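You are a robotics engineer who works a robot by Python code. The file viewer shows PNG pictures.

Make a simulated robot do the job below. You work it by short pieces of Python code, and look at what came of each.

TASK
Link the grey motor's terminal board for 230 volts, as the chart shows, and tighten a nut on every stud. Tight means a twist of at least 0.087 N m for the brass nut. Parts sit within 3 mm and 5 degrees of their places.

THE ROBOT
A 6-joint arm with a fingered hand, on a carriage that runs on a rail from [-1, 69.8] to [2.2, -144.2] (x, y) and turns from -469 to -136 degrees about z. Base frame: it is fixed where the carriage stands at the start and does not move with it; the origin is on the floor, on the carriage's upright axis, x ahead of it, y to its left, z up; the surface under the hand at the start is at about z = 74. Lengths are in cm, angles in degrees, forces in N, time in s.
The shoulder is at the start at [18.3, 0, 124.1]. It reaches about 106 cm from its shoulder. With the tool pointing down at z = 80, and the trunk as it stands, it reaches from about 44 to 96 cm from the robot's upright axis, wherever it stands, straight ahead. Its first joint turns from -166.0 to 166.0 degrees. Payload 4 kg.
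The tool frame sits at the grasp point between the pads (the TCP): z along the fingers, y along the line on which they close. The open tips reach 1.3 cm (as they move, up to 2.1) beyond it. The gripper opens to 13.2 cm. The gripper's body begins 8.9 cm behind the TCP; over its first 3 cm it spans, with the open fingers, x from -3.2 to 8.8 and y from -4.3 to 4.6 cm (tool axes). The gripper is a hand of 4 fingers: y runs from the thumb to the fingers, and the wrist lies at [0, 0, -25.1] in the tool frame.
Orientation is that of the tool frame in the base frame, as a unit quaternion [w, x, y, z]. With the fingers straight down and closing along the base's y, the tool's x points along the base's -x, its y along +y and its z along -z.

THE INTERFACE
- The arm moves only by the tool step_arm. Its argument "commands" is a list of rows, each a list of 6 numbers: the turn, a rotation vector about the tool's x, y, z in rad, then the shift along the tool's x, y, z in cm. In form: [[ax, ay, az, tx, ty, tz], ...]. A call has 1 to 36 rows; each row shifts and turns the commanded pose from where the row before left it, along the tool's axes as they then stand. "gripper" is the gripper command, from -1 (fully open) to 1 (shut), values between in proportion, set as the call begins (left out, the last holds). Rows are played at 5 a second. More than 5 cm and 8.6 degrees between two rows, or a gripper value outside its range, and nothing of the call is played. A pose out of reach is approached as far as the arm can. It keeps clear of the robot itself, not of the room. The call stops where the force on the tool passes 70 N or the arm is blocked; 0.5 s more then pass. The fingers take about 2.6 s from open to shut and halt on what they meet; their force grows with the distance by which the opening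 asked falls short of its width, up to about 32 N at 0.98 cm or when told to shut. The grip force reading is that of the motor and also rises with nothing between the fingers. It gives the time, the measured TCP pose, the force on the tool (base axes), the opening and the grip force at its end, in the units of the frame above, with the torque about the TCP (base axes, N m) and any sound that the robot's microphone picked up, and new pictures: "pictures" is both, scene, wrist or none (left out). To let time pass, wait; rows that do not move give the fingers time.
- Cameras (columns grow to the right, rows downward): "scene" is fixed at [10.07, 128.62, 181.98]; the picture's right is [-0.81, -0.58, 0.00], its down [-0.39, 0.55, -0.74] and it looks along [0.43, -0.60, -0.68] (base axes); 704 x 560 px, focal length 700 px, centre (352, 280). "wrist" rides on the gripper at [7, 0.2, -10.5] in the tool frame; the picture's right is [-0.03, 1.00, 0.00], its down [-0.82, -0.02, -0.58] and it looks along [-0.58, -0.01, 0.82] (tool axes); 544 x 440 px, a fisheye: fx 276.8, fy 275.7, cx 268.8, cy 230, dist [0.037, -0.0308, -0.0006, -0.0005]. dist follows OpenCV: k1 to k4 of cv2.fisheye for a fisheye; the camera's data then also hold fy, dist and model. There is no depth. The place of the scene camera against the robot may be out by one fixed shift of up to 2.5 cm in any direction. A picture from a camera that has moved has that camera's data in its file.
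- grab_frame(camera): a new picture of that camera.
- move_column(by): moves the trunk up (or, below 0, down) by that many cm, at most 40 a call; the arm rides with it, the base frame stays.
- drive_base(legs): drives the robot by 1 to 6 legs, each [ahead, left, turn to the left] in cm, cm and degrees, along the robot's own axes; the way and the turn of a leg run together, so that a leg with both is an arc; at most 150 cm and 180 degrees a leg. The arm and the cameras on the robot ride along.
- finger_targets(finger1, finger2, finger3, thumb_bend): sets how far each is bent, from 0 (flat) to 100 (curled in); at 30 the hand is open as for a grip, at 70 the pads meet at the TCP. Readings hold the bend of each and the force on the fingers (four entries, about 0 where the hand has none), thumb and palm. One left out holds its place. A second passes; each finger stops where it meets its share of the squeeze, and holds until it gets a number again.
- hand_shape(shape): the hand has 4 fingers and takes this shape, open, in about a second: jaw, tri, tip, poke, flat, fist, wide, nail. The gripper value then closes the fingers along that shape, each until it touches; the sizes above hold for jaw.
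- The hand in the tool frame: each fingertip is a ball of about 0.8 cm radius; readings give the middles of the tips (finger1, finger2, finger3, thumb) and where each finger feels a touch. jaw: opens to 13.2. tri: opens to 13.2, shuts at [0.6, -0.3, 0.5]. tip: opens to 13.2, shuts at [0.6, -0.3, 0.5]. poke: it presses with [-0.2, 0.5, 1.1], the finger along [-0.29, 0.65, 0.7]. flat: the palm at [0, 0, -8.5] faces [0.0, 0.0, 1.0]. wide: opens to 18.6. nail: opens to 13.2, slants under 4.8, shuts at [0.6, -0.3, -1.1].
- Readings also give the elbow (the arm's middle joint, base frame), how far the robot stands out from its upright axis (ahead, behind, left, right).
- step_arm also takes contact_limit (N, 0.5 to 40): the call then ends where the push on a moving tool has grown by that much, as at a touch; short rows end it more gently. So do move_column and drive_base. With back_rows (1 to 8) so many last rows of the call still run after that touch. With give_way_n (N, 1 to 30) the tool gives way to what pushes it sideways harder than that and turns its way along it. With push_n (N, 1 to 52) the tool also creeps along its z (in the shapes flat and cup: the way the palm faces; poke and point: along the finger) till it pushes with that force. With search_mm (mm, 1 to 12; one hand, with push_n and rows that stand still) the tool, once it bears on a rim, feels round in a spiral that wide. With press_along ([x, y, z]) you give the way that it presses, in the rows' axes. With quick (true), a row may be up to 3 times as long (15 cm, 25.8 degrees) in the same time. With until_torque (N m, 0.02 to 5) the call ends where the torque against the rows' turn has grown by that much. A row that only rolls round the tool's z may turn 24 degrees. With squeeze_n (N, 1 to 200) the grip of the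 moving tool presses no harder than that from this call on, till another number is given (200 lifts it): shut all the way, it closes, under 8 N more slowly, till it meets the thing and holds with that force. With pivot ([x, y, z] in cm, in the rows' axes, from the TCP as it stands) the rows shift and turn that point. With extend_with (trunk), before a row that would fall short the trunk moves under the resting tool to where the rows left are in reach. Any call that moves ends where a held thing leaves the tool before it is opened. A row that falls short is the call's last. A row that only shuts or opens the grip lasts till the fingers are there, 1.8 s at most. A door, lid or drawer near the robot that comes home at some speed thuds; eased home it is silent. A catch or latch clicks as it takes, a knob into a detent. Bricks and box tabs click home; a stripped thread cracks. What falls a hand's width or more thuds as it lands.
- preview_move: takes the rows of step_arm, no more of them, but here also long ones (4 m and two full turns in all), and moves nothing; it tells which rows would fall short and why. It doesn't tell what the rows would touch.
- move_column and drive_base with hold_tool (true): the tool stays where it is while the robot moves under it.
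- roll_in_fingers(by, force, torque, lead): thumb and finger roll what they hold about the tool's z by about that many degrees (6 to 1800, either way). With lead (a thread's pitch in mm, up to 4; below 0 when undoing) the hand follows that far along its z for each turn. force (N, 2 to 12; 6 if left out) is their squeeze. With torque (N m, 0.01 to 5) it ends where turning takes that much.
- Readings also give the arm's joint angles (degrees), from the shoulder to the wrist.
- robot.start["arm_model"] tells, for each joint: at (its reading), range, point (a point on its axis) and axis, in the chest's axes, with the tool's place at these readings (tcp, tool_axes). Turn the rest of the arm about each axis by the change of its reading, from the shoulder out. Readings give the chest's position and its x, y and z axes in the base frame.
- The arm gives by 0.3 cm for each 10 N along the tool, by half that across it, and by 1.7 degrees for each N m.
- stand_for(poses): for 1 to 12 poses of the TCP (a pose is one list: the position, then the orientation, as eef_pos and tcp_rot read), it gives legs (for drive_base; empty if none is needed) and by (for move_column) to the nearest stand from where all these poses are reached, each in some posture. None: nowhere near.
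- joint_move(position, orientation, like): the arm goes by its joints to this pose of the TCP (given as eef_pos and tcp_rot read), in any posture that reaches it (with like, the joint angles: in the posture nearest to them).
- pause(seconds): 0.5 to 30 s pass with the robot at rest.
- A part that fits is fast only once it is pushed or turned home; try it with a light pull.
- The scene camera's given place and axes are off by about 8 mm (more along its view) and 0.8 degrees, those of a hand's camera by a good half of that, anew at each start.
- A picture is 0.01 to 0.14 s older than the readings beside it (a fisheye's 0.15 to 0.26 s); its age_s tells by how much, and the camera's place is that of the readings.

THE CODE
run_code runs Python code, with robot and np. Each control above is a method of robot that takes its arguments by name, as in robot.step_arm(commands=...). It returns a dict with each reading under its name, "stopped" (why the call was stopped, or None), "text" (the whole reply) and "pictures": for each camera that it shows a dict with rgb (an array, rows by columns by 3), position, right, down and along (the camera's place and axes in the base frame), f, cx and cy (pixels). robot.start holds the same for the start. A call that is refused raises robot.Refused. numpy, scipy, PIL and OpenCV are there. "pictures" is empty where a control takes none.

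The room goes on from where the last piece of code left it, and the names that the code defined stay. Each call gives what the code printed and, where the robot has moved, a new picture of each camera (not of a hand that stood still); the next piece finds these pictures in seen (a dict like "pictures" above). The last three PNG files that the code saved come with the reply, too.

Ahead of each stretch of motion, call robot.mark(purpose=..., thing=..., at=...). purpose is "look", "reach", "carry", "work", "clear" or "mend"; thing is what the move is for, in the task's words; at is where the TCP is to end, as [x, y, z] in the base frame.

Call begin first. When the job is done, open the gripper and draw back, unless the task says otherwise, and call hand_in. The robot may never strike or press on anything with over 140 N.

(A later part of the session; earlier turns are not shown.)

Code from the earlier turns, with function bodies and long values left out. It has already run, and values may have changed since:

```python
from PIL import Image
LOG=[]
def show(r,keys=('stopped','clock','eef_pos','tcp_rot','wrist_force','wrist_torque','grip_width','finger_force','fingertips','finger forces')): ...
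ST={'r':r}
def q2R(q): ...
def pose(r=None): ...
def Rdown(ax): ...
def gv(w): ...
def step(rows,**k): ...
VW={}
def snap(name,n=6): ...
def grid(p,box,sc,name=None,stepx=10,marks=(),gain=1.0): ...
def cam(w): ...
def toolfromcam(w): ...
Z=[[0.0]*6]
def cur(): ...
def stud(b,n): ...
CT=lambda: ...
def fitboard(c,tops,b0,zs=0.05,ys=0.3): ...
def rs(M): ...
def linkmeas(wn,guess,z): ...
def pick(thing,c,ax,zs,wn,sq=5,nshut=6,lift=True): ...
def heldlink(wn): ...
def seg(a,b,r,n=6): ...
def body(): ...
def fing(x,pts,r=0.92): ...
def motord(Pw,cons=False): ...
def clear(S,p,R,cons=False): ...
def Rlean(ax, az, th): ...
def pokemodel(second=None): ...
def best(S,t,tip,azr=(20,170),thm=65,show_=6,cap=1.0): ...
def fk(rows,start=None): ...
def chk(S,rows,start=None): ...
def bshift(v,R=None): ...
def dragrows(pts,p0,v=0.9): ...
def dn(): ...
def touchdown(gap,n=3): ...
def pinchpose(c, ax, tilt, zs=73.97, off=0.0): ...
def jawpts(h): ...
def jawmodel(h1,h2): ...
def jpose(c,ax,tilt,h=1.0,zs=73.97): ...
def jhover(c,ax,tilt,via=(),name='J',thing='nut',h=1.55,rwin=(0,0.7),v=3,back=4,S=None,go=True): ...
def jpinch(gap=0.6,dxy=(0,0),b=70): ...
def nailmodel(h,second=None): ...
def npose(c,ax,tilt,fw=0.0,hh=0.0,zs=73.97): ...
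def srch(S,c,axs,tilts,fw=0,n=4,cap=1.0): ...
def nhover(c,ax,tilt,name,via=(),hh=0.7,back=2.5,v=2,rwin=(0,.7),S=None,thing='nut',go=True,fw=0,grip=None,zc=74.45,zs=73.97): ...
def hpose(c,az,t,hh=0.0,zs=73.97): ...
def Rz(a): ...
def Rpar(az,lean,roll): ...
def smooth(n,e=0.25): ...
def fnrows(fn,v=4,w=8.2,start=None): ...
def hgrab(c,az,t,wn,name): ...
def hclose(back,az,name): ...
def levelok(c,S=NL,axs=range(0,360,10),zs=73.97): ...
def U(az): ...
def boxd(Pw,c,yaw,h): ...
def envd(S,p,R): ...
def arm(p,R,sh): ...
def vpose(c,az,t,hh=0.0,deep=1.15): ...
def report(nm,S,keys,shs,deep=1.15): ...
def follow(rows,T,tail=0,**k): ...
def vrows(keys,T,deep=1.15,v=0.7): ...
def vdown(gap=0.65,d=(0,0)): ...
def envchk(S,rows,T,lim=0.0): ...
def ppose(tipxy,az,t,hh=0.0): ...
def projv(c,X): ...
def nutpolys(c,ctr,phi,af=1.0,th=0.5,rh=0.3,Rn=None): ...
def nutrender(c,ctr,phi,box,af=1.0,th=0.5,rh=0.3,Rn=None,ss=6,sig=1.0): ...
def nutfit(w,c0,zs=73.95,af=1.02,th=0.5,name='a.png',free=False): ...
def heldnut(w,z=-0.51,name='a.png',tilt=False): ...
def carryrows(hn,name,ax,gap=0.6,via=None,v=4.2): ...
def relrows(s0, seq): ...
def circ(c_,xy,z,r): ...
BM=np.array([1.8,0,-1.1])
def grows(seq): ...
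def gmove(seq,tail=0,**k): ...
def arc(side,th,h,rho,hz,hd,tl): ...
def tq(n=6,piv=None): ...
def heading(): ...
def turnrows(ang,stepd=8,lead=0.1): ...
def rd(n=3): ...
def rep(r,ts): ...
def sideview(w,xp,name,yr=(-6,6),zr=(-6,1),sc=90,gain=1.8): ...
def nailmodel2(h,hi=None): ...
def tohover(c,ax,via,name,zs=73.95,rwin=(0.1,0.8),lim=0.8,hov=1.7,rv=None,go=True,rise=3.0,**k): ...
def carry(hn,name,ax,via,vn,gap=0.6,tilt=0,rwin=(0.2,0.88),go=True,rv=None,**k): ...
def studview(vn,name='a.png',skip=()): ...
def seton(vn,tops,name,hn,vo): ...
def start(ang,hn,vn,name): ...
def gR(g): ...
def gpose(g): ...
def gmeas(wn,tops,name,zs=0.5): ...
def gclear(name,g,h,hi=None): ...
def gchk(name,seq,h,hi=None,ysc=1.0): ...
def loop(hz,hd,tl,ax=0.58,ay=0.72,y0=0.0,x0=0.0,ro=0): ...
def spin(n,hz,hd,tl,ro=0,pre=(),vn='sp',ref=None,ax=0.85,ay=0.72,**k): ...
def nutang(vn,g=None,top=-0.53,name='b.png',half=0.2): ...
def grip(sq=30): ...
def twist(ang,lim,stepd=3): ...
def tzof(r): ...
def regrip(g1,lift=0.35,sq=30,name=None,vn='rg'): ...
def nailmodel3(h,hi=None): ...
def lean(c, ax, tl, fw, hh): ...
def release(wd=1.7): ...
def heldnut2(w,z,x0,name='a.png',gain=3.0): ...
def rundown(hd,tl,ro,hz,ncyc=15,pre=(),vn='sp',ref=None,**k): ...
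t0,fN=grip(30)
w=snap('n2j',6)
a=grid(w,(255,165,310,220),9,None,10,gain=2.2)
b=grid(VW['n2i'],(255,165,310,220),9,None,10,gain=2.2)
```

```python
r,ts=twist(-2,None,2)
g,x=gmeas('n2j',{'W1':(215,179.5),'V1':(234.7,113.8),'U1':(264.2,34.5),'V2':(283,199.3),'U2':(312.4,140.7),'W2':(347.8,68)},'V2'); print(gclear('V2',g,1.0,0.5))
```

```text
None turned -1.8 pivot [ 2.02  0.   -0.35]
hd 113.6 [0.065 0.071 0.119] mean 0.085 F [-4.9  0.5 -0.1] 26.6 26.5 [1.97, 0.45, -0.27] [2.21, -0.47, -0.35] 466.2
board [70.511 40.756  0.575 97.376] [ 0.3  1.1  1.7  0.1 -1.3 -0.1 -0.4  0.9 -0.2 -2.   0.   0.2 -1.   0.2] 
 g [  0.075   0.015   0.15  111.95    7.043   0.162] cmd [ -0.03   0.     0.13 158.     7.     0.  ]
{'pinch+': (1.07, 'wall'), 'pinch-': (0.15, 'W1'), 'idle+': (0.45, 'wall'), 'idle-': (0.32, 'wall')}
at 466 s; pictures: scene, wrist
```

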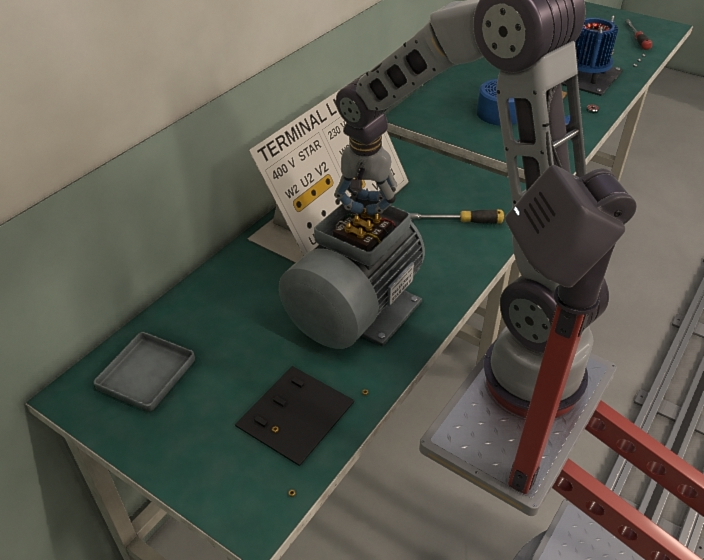

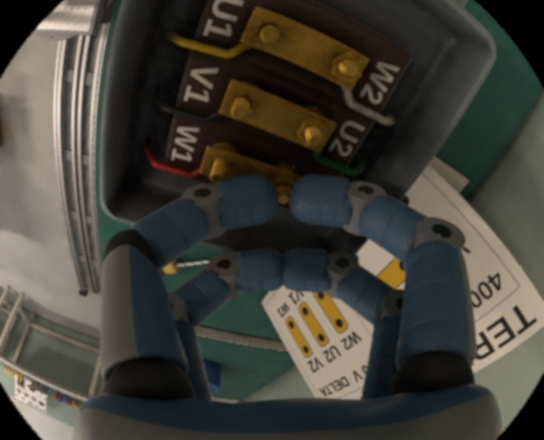

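```python
S=nailmodel3(1.72)
p,R=npose((64.3,77.05),11,0,zs=74.58); print(envd(S,p,R))
release(); w=snap('n2out',4); grid(w,(235,135,335,225),7,'c.png',10,gain=1.6)
res=tohover(np.array([64.3,77.05]),11,[[67,58,101]],'n5h',zs=74.58,rwin=(0.08,0.85),lim=0.8)
```

```text
{'motor': np.float64(12.370783347012237), 'mat': np.float64(0.0700000000000015), 'ridge': np.float64(0.9836007766861837), 'lid': np.float64(17.445038878653346)}
released None [0.4, 0.5, 0.0] [0.1, 0.0, 0.0, 0.0, 0.0, 0.0] 468.8
[[72.6, 36.2, 99.1], [72.4, 36.8, 100.4], [71.9, 38.8, 101.0], [71.2, 41.6, 101.3], [70.3, 44.9, 101.2]]
{'motor': 3.76, 'mat': 1.73, 'ridge': 1.9, 'lid': 18.25} 20
every row is in reach
stopped: None | clock: 473.3 | eef_pos: [62.42, 76.76, 75.91] | wrist_force: [1.0, -0.1, -0.3] | fingertips: [[1.83, 1.6, -0.95], [-1.84, 1.67, -1.08], [-1.81, -1.63, -1.06], [1.8, -1.58, -1.05]] | joint angles: [-40.7, 36.9, 0.0, 125.5, -0.5, 17.6, 119.8]
nut [64.303 76.976] flat normal 32.5 headings [122, 182, 242, 302, 2, 62] af 1.02 rms 2.82
at 473 s; pictures: scene, wrist, c.png, a.png
```

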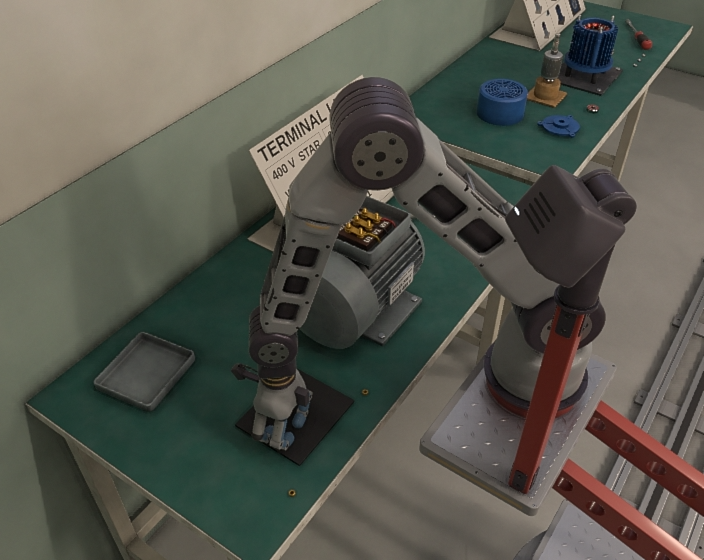

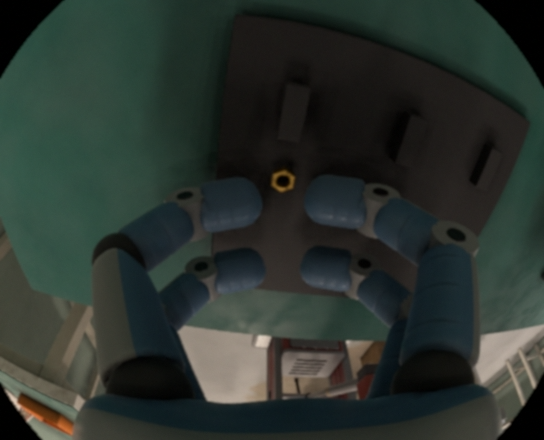

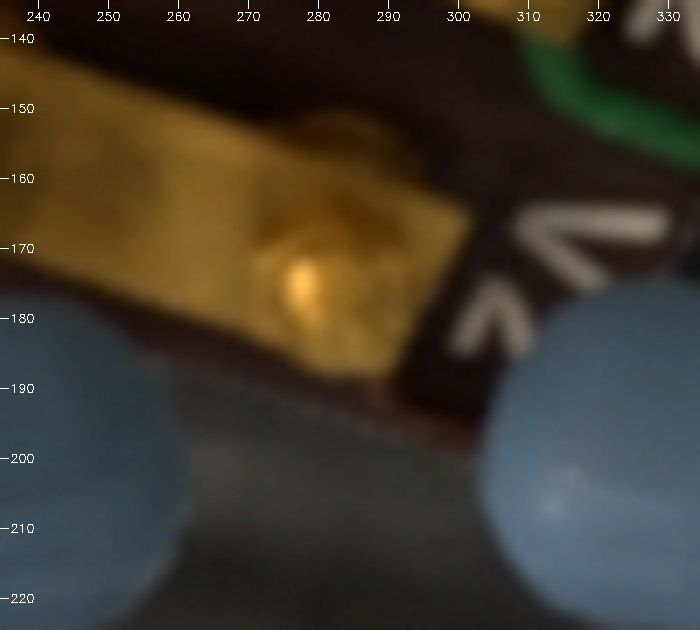

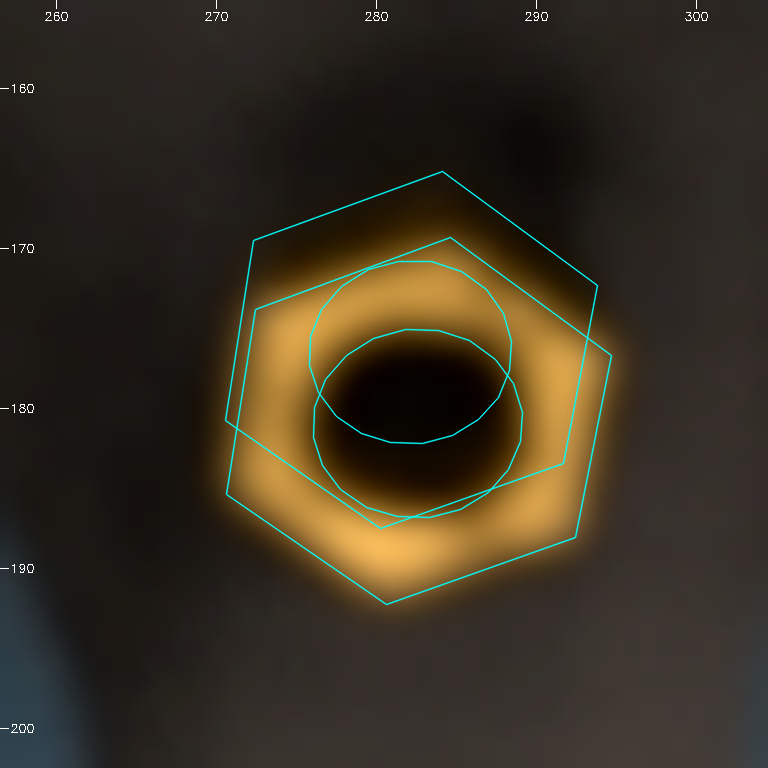

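```python
c,phi=res
ok=pick('nut',c,2.5,74.58,'n5h'); print(ok)
if ok:
    xh,_=heldnut2(VW['n5hl'],-0.42,[1.8,-0.07,0.3,-0.05],'b.png',2.0) if False else (None,None)
    hn=heldnut(VW['n5hl'],z=-0.42,tilt=True,name='b.png')
```

```text
stopped: None | eef_pos: [62.59, 76.98, 74.47] | wrist_force: [0.2, 1.1, 0.5]
press [62.47, 76.95, 74.25] [0.3, -0.1, 2.3] [-0.37, -0.15, 1.98] 475.9
[[1.78, 1.62, -0.3], [-1.76, 1.65, -0.29], None, [1.59, -1.34, -0.36]]
stopped: None | clock: 477.3 | eef_pos: [62.48, 76.94, 74.22] | tcp_rot: [-0.002, 1.0, 0.018, -0.001] | wrist_force: [-0.2, 0.5, 2.3] | wrist_torque: [0.0, -0.04, -0.02] | grip_width: 0.35 | finger_force: 4.8 | fingertips: [[1.83, 1.12, -1.15], [-1.85, 0.53, -1.2], [-1.76, -0.64, -1.14], [1.93, -0.97, -1.09]] | finger forces: [4.8, 0.0, 0.0, 0.0, 5.0, 0.0]
[[1.76, 0.51, -0.68], None, None, [1.9, -0.44, -0.73]]
stopped: None | clock: 478.4 | eef_pos: [62.4, 76.84, 77.16] | tcp_rot: [-0.003, 1.0, 0.018, -0.001] | wrist_force: [0.0, 0.0, -0.4] | wrist_torque: [-0.02, -0.03, 0.0] | grip_width: 0.28 | finger_force: 4.9 | fingertips: [[1.83, 1.12, -1.15], [-1.85, 0.53, -1.2], [-1.76, -0.64, -1.14], [1.93, -0.97, -1.09]] | finger forces: [3.7, 0.0, 0.0, 0.0, 3.7, 0.0]
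[[1.82, 0.51, -0.48], None, None, [1.83, -0.5, -0.48]]
True
held [1.523 0.022] turn 3.8 tilt -2.8 rms 7.37
at 478 s; pictures: scene, wrist, b.png
```

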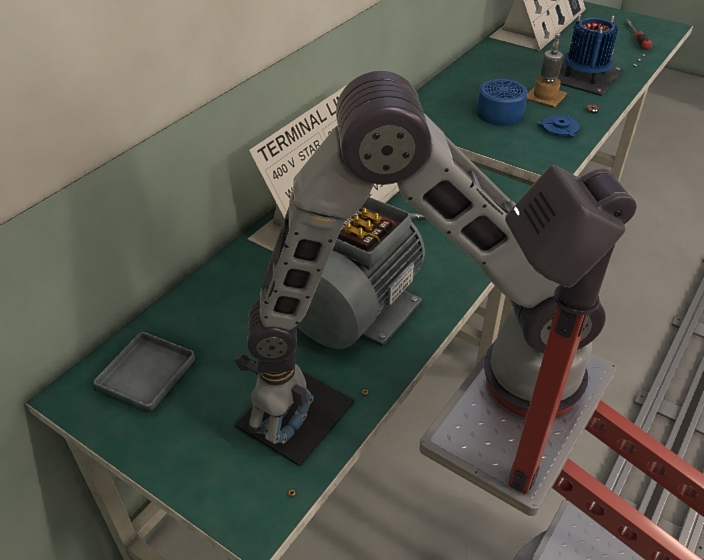

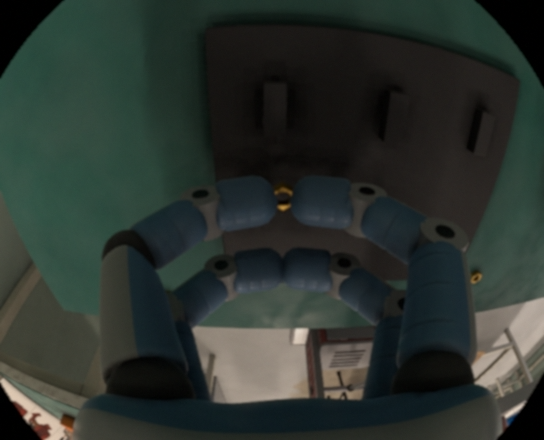

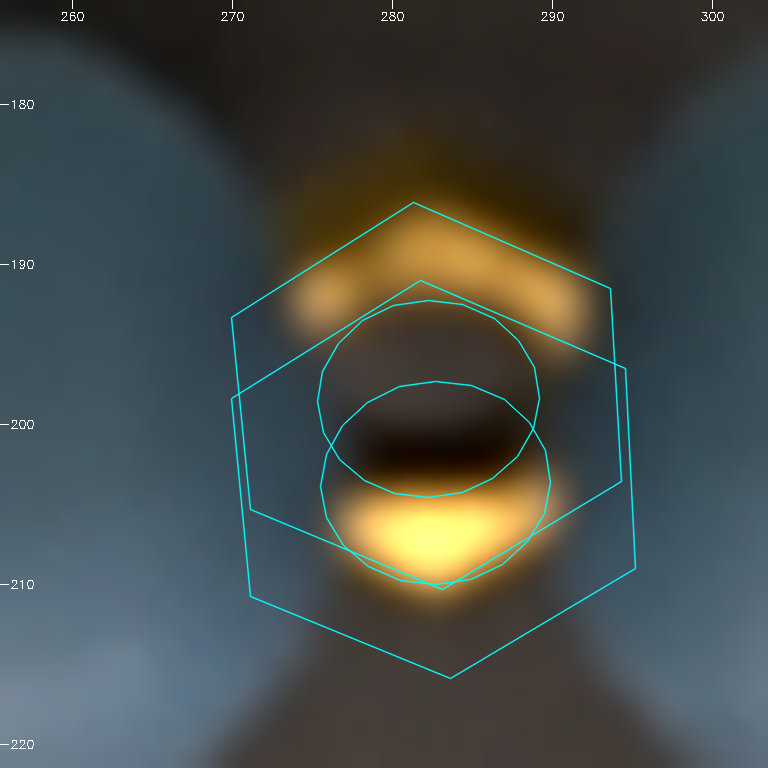

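```python
hn=np.array([1.76,0.02,-0.42]); p=cur()[0]
r=carry(hn,'V1',57,[[p[0],p[1]-0.5,88],[65.5,61,100]],'n5a')
```

```text
{'motor': 3.39, 'mat': 3.86, 'ridge': 3.71, 'lid': 19.59} 16
every row is in reach
[[66.6, 51.7, 100.4], [67.1, 47.6, 100.6], [67.6, 43.7, 100.7], [68.0, 40.7, 100.3], [68.1, 39.6, 98.7], [68.1, 39.4, 97.7]]
stopped: None | clock: 482.1 | eef_pos: [68.32, 39.65, 98.03] | wrist_force: [-0.3, -0.9, 0.6] | finger forces: [3.6, 0.1, 0.0, 0.0, 3.7, 0.1] | touch: [[1.8, 0.5, -0.36], None, None, [1.75, -0.47, -0.43]] | joint angles: [12.0, 7.7, 0.0, 124.7, -0.5, 47.5, 21.2]
{'W1': [309.0, 230.2], 'V1': [278.5, 190.1], 'U1': [241.6, 142.8], 'V2': [357.5, 203.8], 'U2': [331.1, 158.8], 'W2': [297.1, 106.0]}
at 482 s; pictures: scene, wrist, a.png
```

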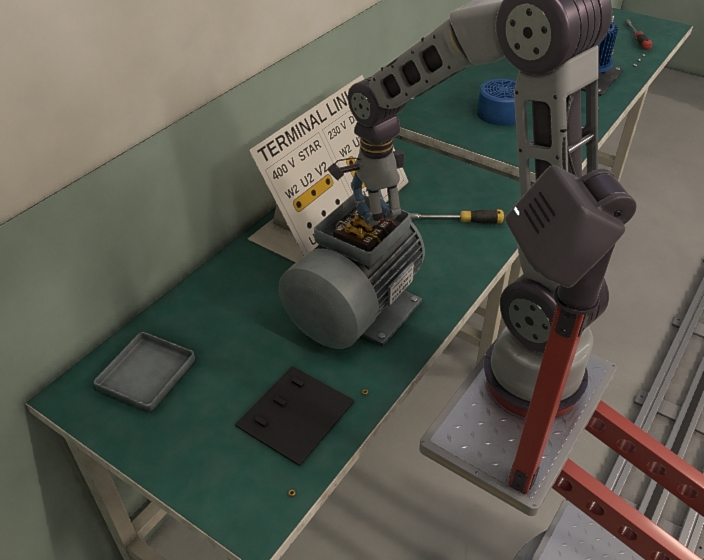

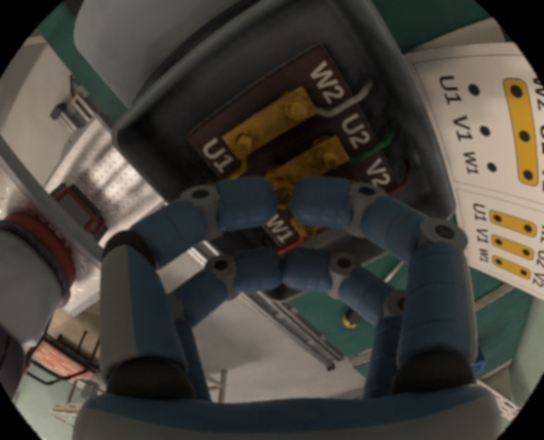

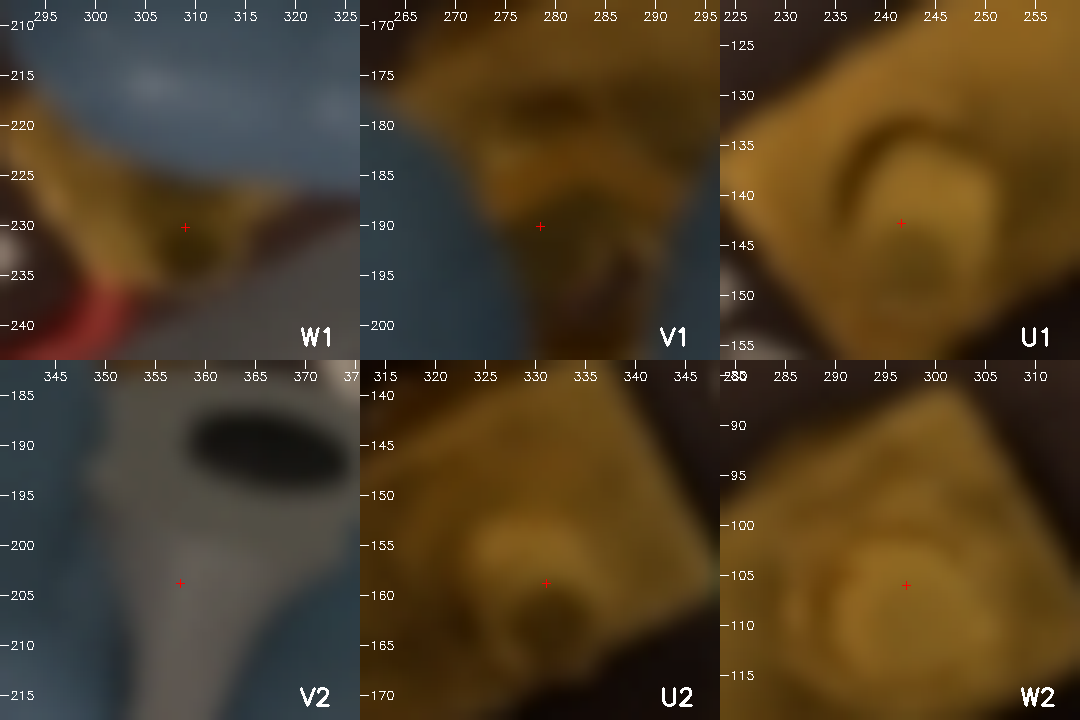

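```python
def offs(vn,tops,name,hn):
    w=VW[vn]; x,e=fitboard(cam(w),tops,[70.43,40.87,0.65,97.33],zs=0.15,ys=0.12); p,R=toolfromcam(w)
    d=np.r_[stud(x,name),x[3]]-(p+R.apply(hn)); print(x,e.round(1),'stud from nut (base)',d,'gap',-d[2]-0.25); return d,R
d,R=offs('n5a',{'W1':(309.3,232.8),'U1':(243,147),'U2':(331.8,162.6),'W2':(298.3,110.5)},'V1',hn)
gap=-d[2]-0.25
r=step([bshift([d[0]*.3,d[1]*.3,-(gap-0.45)*.6],R),bshift([d[0]*.2,d[1]*.2,-(gap-0.45)*.4],R)]+Z*2); show(r,('clock','eef_pos','mean force'))
snap('n5b',12); studview('n5b')
```

```text
[70.363 40.681  0.636 97.255] [ 0.6  0.4  0.1 -0.4 -0.4  0.1 -0.2  0.  -0.1 -0.5] stud from nut (base) [-0.346 -0.371 -1.177] gap 0.9274011724311748
clock: 483.0 | eef_pos: [68.28, 39.39, 97.58] | mean force: [-0.05, -0.36, -0.45]
{'W1': [309.0, 232.4], 'V1': [277.3, 190.9], 'U1': [238.6, 141.7], 'V2': [359.4, 205.0], 'U2': [332.0, 158.2], 'W2': [296.5, 103.0]}
at 483 s; pictures: scene, wrist, a.png
```

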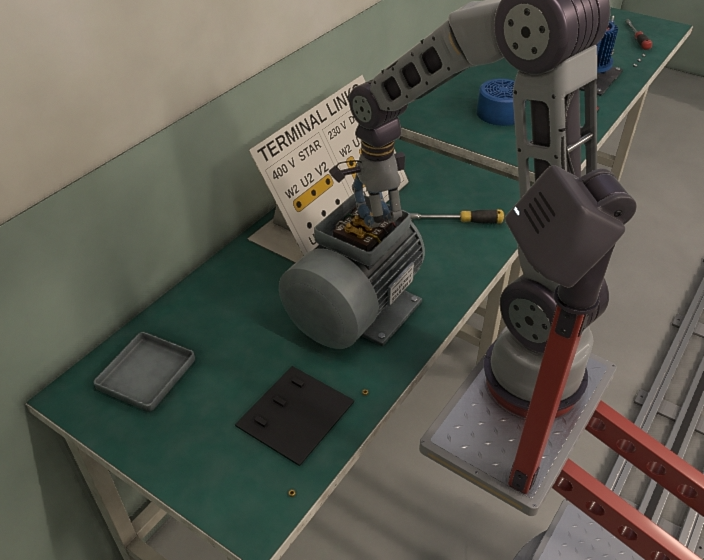

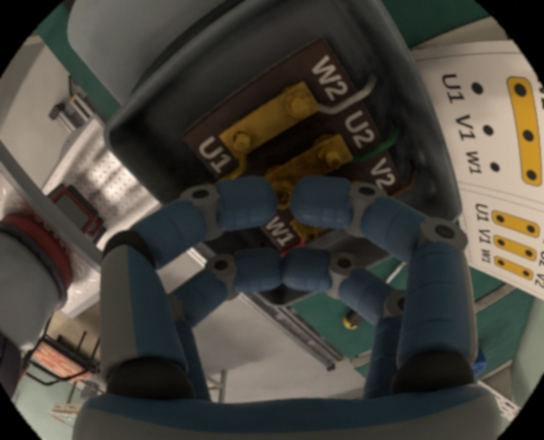

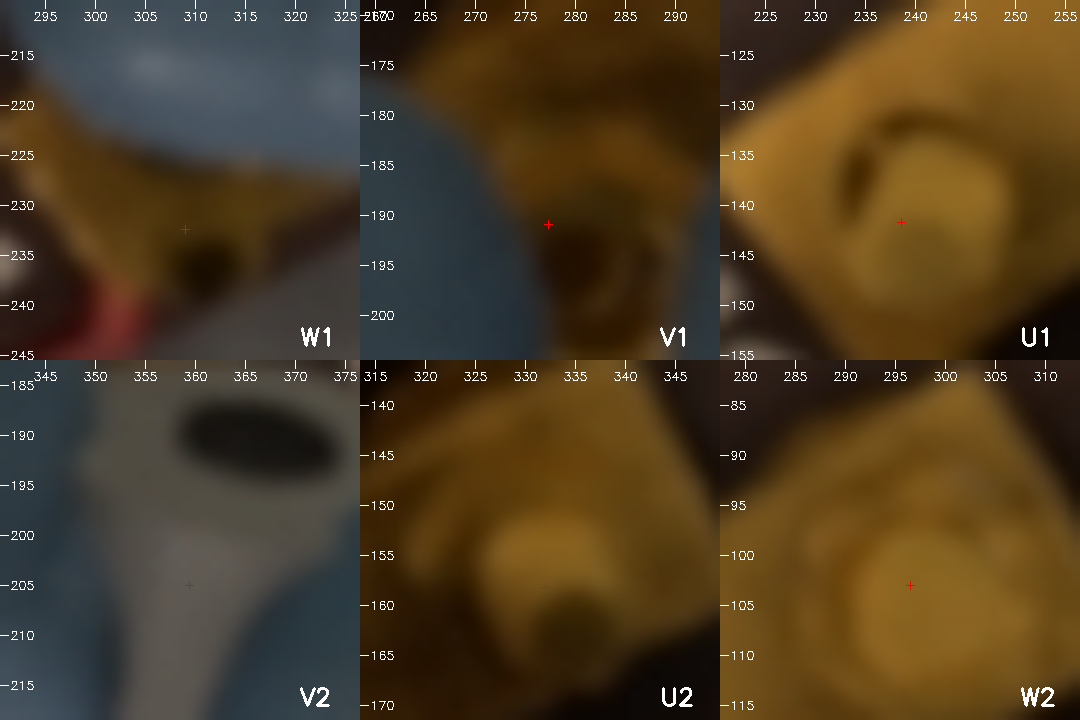

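```python
r=seton('n5b',{'W1':(311.5,236.3),'U1':(240.8,146),'U2':(335,162.7),'W2':(299.5,108.2)},'V1',hn,'n5c')
```

```text
[70.43  40.67   0.734 97.392] [-0.5  0.3  1.1  0.7 -0.7  0.3 -0.  -1.3  0.2  0.6] stud from nut (base) [-0.222 -0.176 -0.572] gap 0.32175916932246196
stopped: stopped in row 8: the force on the tool changed by as much as was asked; the commanded pose now lies on the row's line, as far along as the tool got | clock: 485.1 | eef_pos: [68.15, 39.19, 96.75] | wrist_force: [-0.3, 1.0, 0.2] | finger forces: [3.7, 0.0, 0.0, 0.0, 4.1, 0.1] | touch: [[1.9, 0.59, -0.33], None, None, [1.92, -0.46, -0.36]]
[0.19, 0.95, 0.01] sank 0.4800859512952229
at 486 s; pictures: scene, wrist, a.png
```

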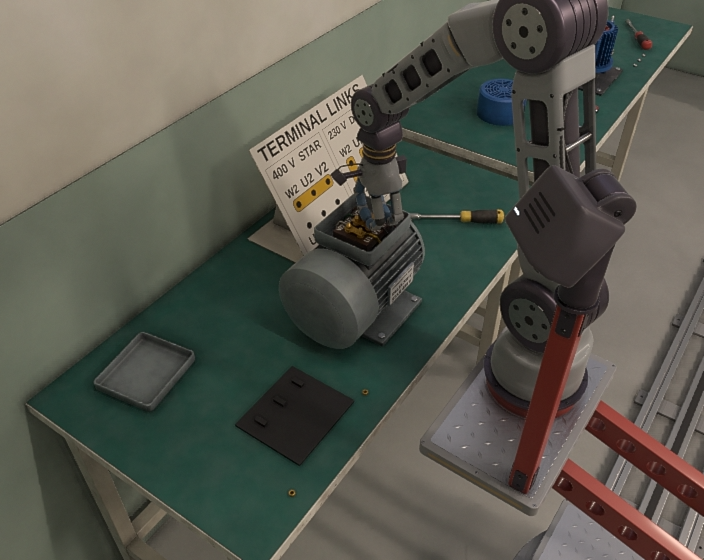

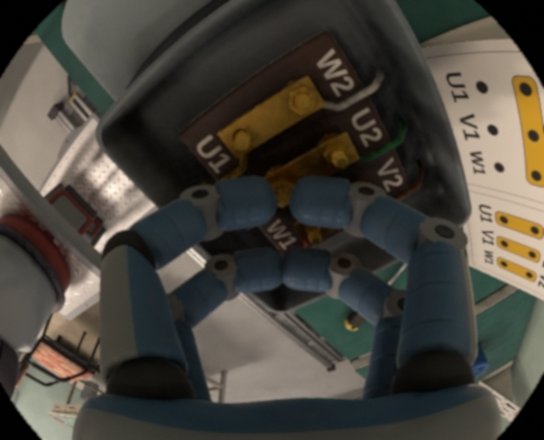

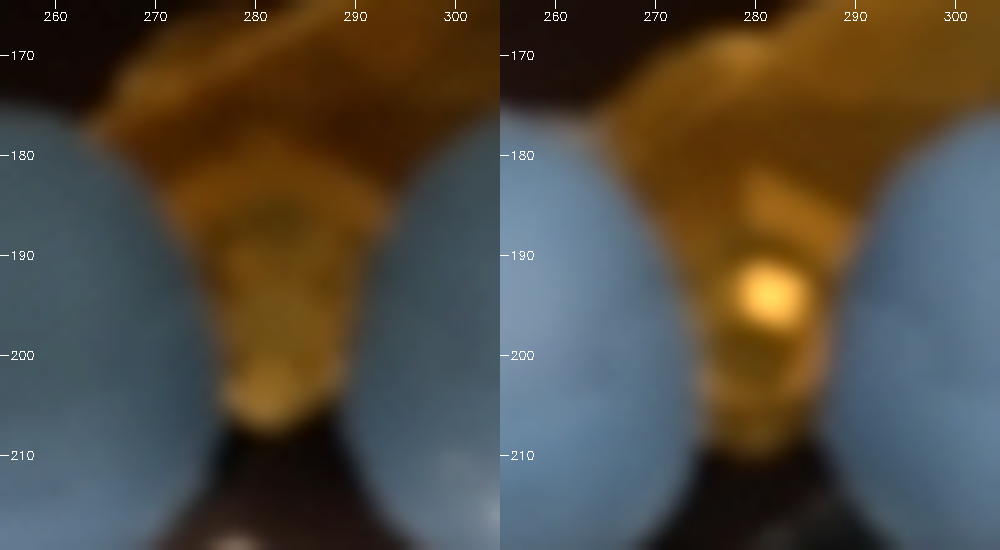

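```python
start(12,[1.88,0.03,-0.35],'n5d','V1')
gchk('V1',loop(0.1,45,7,ax=0.85,ro=-7,y0=0.06),1.28,ysc=0.6)
```

```text
stopped: None | clock: 486.7 | eef_pos: [67.65, 39.69, 96.71] | mean force: [-1.2, -0.1, 3.0] | finger forces: [4.5, 0.0, 0.0, 0.1, 5.0, 0.0] | touch: [[1.77, 0.54, -0.43], None, None, [1.98, -0.6, -0.41]]
45.1774399667628
{'W1': [326.9, 233.4], 'V1': [283.8, 196.4], 'U1': [231.6, 153.2], 'V2': [375.0, 195.1], 'U2': [334.6, 150.9], 'W2': [282.7, 99.9]}
{'pinch+': (0.12, 'V2'), 'pinch-': (0.06, 'U1'), 'idle+': (0.17, 'W1'), 'idle-': (0.11, 'wall')}
at 487 s; pictures: scene, wrist, a.png
```

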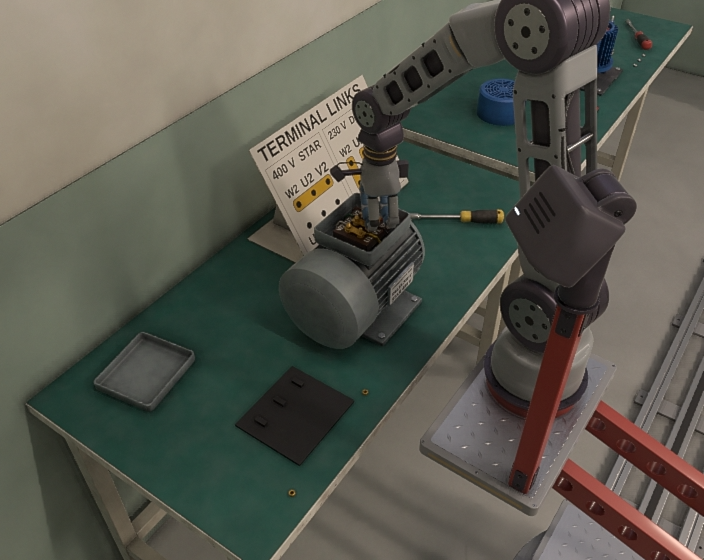

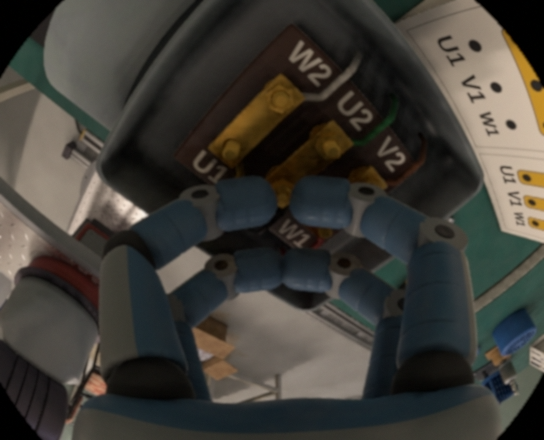

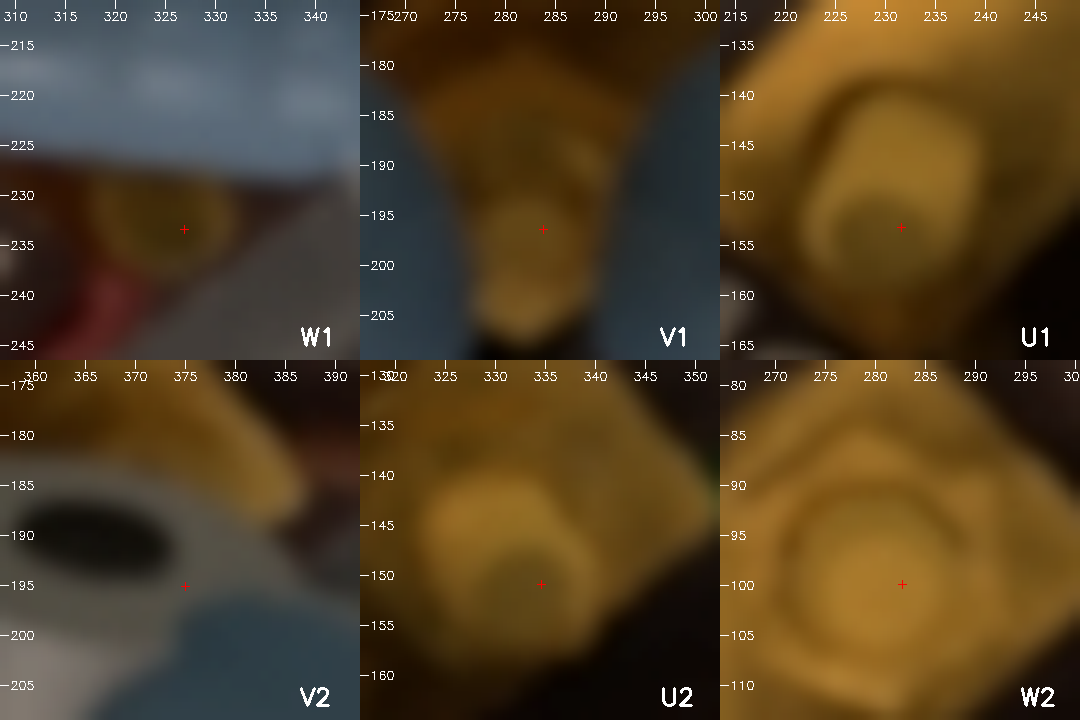

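```python
g,x=gmeas('n5d',{'W1':(325,232.8),'V1':(282,197.3),'U1':(229.6,154.6),'U2':(333.3,151.7),'W2':(280.3,101)},'V1')
if abs(g[2]-0.42)<0.15 and np.abs(g[:2]).max()<0.2:
    g0=(g[0]-0.03,g[1]-0.03,g[2]-0.08,45,0,0); ST['g']=np.array(g0)
    r=rundown(45,7,-7,0.1,4,pre=[g0,(0.25,0.04,0.24,45,3.5,-3.5),(0.7,0.06,0.12,45,7,-7)][:],vn='n5e',gripper=gv(1.0),squeeze_n=10); studview('n5e','b.png')
```

```text
board [70.348 40.89   0.766 97.25 ] [ 0.6  2.4  0.1 -0.7  0.8 -1.1 -2.1 -0.2  0.6 -0.   0.5 -0. ] 
 g [-0.008  0.001  0.544 45.183  0.182 -0.273] cmd [ -0.03   0.     0.13 158.     7.     0.  ]
Traceback (most recent call last):
  File "code189", line 4, in <module>
    r=rundown(45,7,-7,0.1,4,pre=[g0,(0.25,0.04,0.24,45,3.5,-3.5),(0.7,0.06,0.12,45,7,-7)][:],vn='n5e',gripper=gv(1.0),squeeze_n=10); studview('n5e','b.png')
  File "code178", line 6, in rundown
    r=gmove(seq[i:j],tail=2 if last else 0,**(k if first else {})); first=False; i=j
  File "code122", line 7, in gmove
    r=step(grows(seq)+Z*tail,**k); ST['g']=np.array(seq[-1],float)
  File "code6", line 35, in step
    r=robot.step_arm(commands=rows,**k); ST['r']=r; LOG.append(r); return r
Refused: the rows must be a list of 1 to 36 entries
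at 487 s; pictures: none, as the robot has not moved
```

```python
def gmove(seq,tail=0,**k):
    r=step(grows(seq)+Z*min(tail,36-len(seq)),**k); ST['g']=np.array(seq[-1],float)
    print(r['stopped'],r['clock'],r['eef_pos'],'F',r.get('mean force') or r['wrist_force'],r['finger forces'],r.get('touch')); return r
g0=(-0.04,-0.02,0.40,45,0,0); ST['g']=np.array(g0)
r=rundown(45,7,-7,0.1,4,pre=[(0.05,0.0,0.36,45,2,-2),(0.6,0.06,0.14,45,7,-7)],vn='n5e',gripper=gv(1.0),squeeze_n=10); studview('n5e','b.png')
```

```text
None 494.1 [67.21, 38.94, 96.53] F [-0.05, -0.12, -0.28] [0.1, 0.0, 0.0, 0.0, 0.0, 0.0] None
{'W1': [326.1, 220.4], 'V1': [281.8, 187.0], 'U1': [224.3, 145.3], 'V2': [375.4, 180.0], 'U2': [335.8, 137.4], 'W2': [280.6, 84.6]}
at 494 s; pictures: scene, wrist, a.png, b.png
```

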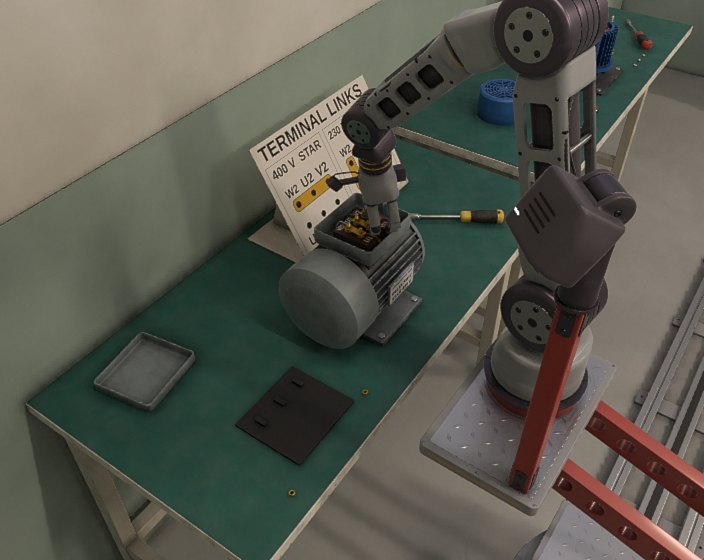

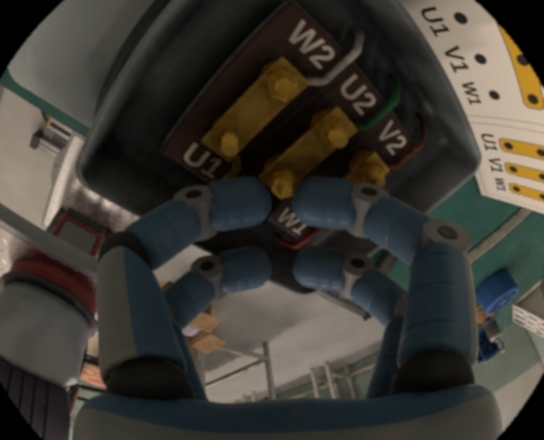

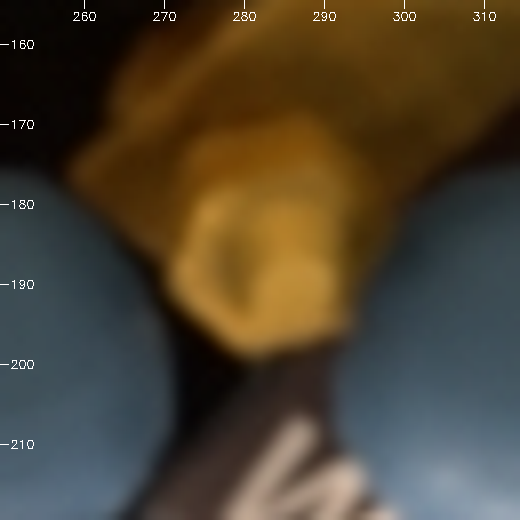

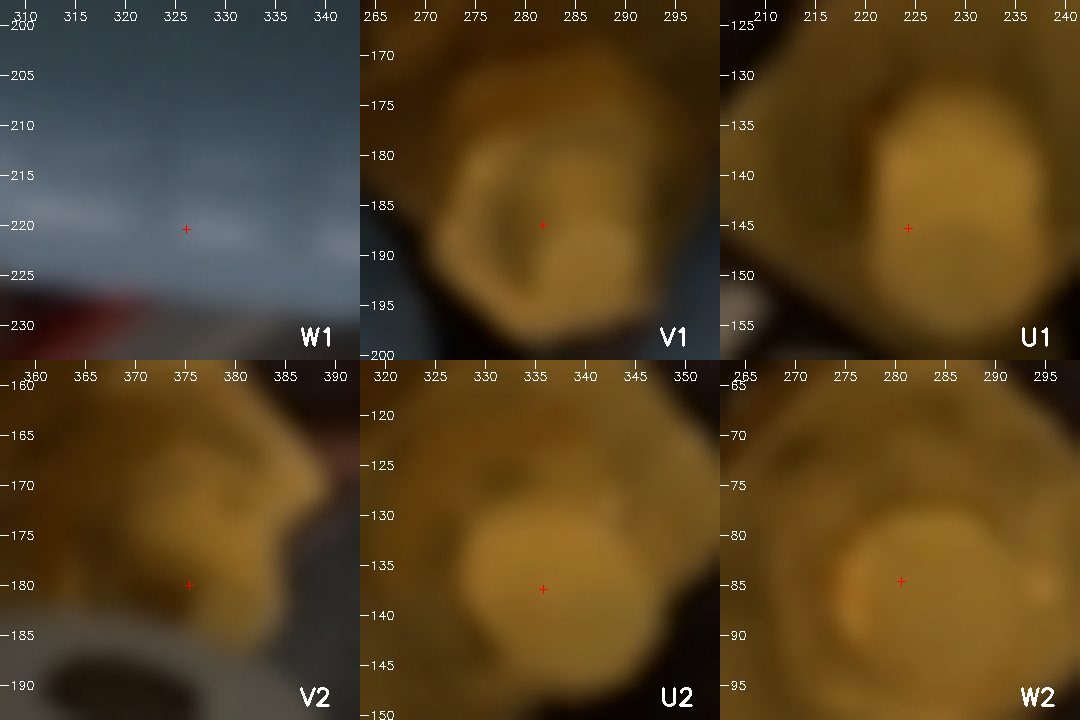

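```python
g,x=gmeas('n5e',{'V1':(286,190.7),'U1':(229,149.7),'U2':(340.5,141.8),'V2':(380.5,183)},'V1')
if abs(g[2]-0.1)<0.13:
    ST['g'][2]=0.1+0.7*(g[2]-0.1)
    r=rundown(45,7,-7,0.08,11,vn='n5f',ref='n5e')
```

```text
board [70.471 40.696  0.815 97.436] [ 1.   0.6 -0.3 -0.8  0.9 -1.1 -1.9  1.6  1.   0.3] 
 g [ 0.618  0.138 -0.038 45.16   7.159 -6.853] cmd [ 0.6    0.063  0.1   45.     7.    -7.   ]
at 494 s; pictures: none, as the robot has not moved
```

```python
ST['g'][2]=0.04; ST['g'][1]=0.1
r=rundown(45,7,-7,0.08,11,vn='n5f',ref='n5e')
```

```text
None 501.0 [67.07, 38.77, 96.69] F [0.8, -0.5, -0.5] [0.0, 0.1, 0.0, 0.0, 0.0, 0.0] None
None 507.8 [66.98, 38.69, 96.6] F [0.0, 0.3, 0.4] [0.0, 0.0, 0.0, 0.0, 0.1, 0.0] None
None 513.2 [67.11, 38.93, 96.59] F [0.02, -0.15, 0.32] [0.1, 0.1, 0.0, 0.1, 0.0, 0.0] None
at 513 s; pictures: scene, wrist, a.png
```

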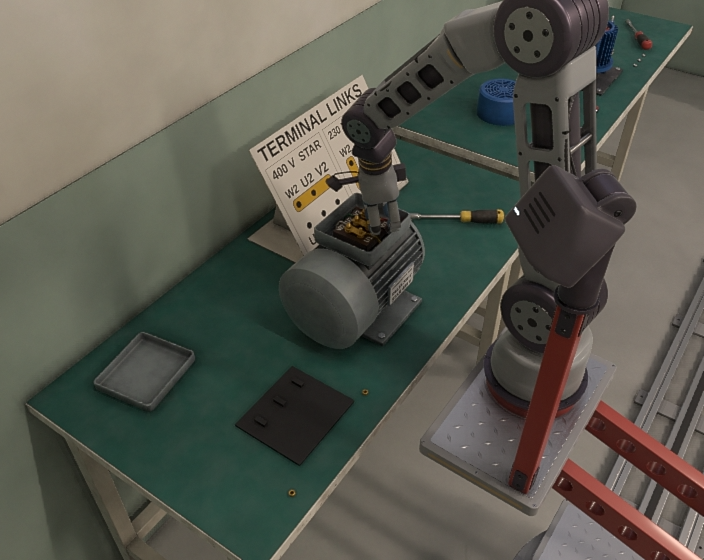

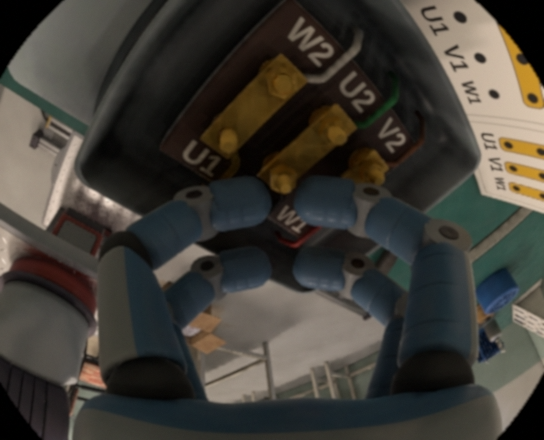

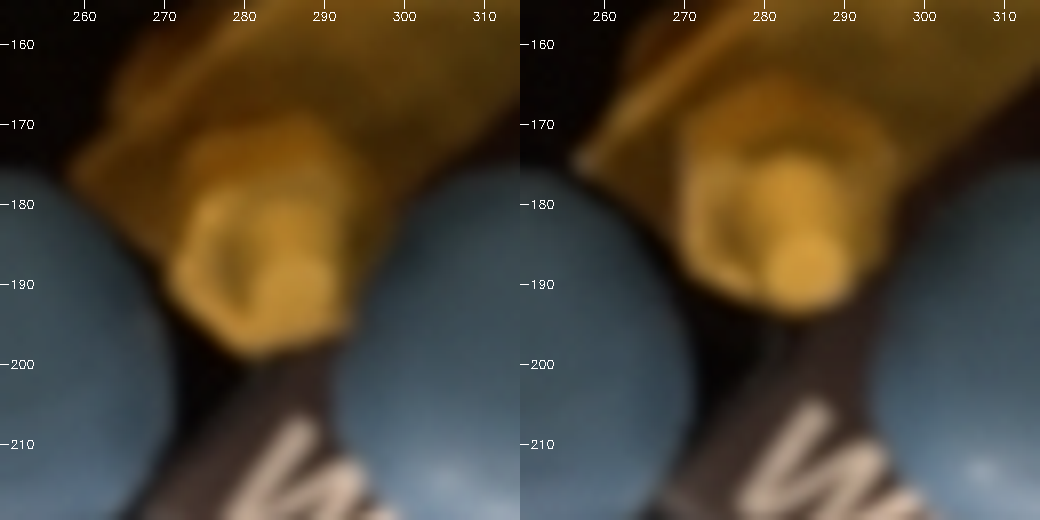

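```python
r=rundown(45,7,-7,0.06,2,vn='n5g',ref='n5f')
```

```text
None 516.9 [67.31, 39.06, 96.48] F [-0.21, -0.19, -0.69] [0.0, 0.0, 0.0, 0.1, 0.1, 0.0] None
at 517 s; pictures: scene, wrist, a.png
```

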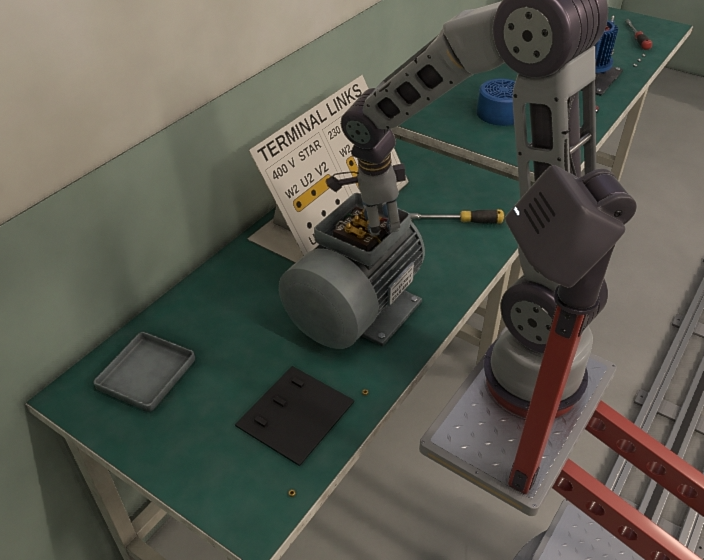

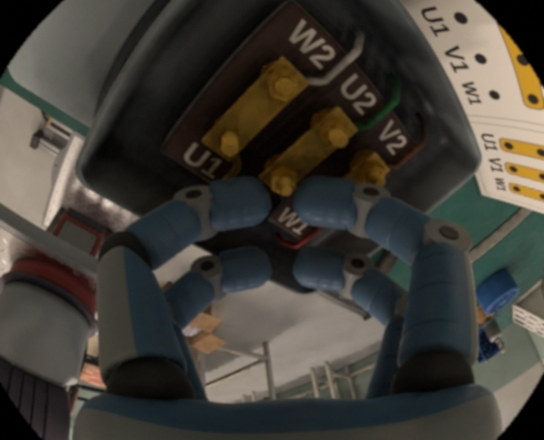

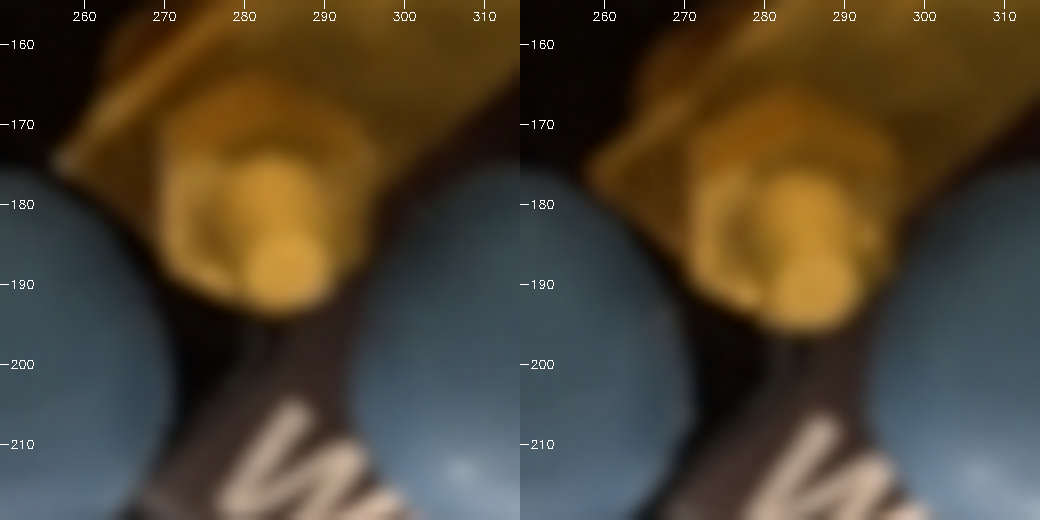

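```python
ST['g']=np.array([0.6,0.1,0.04,45,7,-7]); ST['piv']=BM
for hd in(69,45,22,19): print(hd,gclear('V1',(0,0.04,0.12,hd,7,-3),1.03,0.5))
robot.mark(purpose='work',thing='nut',at=pose()[0].tolist())
r=gmove([(0.25,0.06,0.12,43,7,-5),(-0.05,0.04,0.13,41,7,-3)],contact_limit=4)
t0,fN=grip(30); snap('n5i',4)
if fN>18: r,ts=twist(19,None,3.8)
w=snap('n5j',6); a=grid(w,(255,165,310,220),9,None,10,gain=2.2); b=grid(VW['n5i'],(255,165,310,220),9,None,10,gain=2.2); Image.fromarray(np.hstack([b,a])).save('a.png')
```

```text
69 {'pinch+': (0.16, 'U2'), 'pinch-': (1.05, 'wall'), 'idle+': (0.23, 'W1'), 'idle-': (0.78, 'wall')}
45 {'pinch+': (0.15, 'V2'), 'pinch-': (0.92, 'U1'), 'idle+': (0.86, 'W1'), 'idle-': (0.56, 'wall')}
22 {'pinch+': (0.2, 'W1'), 'pinch-': (0.01, 'U1'), 'idle+': (1.06, 'wall'), 'idle-': (0.58, 'wall')}
19 {'pinch+': (0.1, 'W1'), 'pinch-': (-0.12, 'U1'), 'idle+': (0.99, 'wall'), 'idle-': (0.6, 'wall')}
None 517.8 [67.5, 39.61, 96.74] F [-0.3, 0.0, 0.5] [0.0, 0.0, 0.1, 0.0, 0.0, 0.0] None
hd 40.9 [0.006] mean 0.006 F [ 0.2 -1.3 -1.8] 25.7 26.8 [1.91, 0.6, -0.33] [1.93, -0.4, -0.35] 519.7
None turned 19.1 pivot [ 1.92  0.1  -0.35]
hd 21.8 [ 0.027 -0.013  0.037] mean 0.017 F [-0.9 -4.3 -2.4] 25.2 29.7 [1.84, 0.42, -0.29] [1.99, -0.51, -0.27] 521.6
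at 522 s; pictures: scene, wrist, a.png
```

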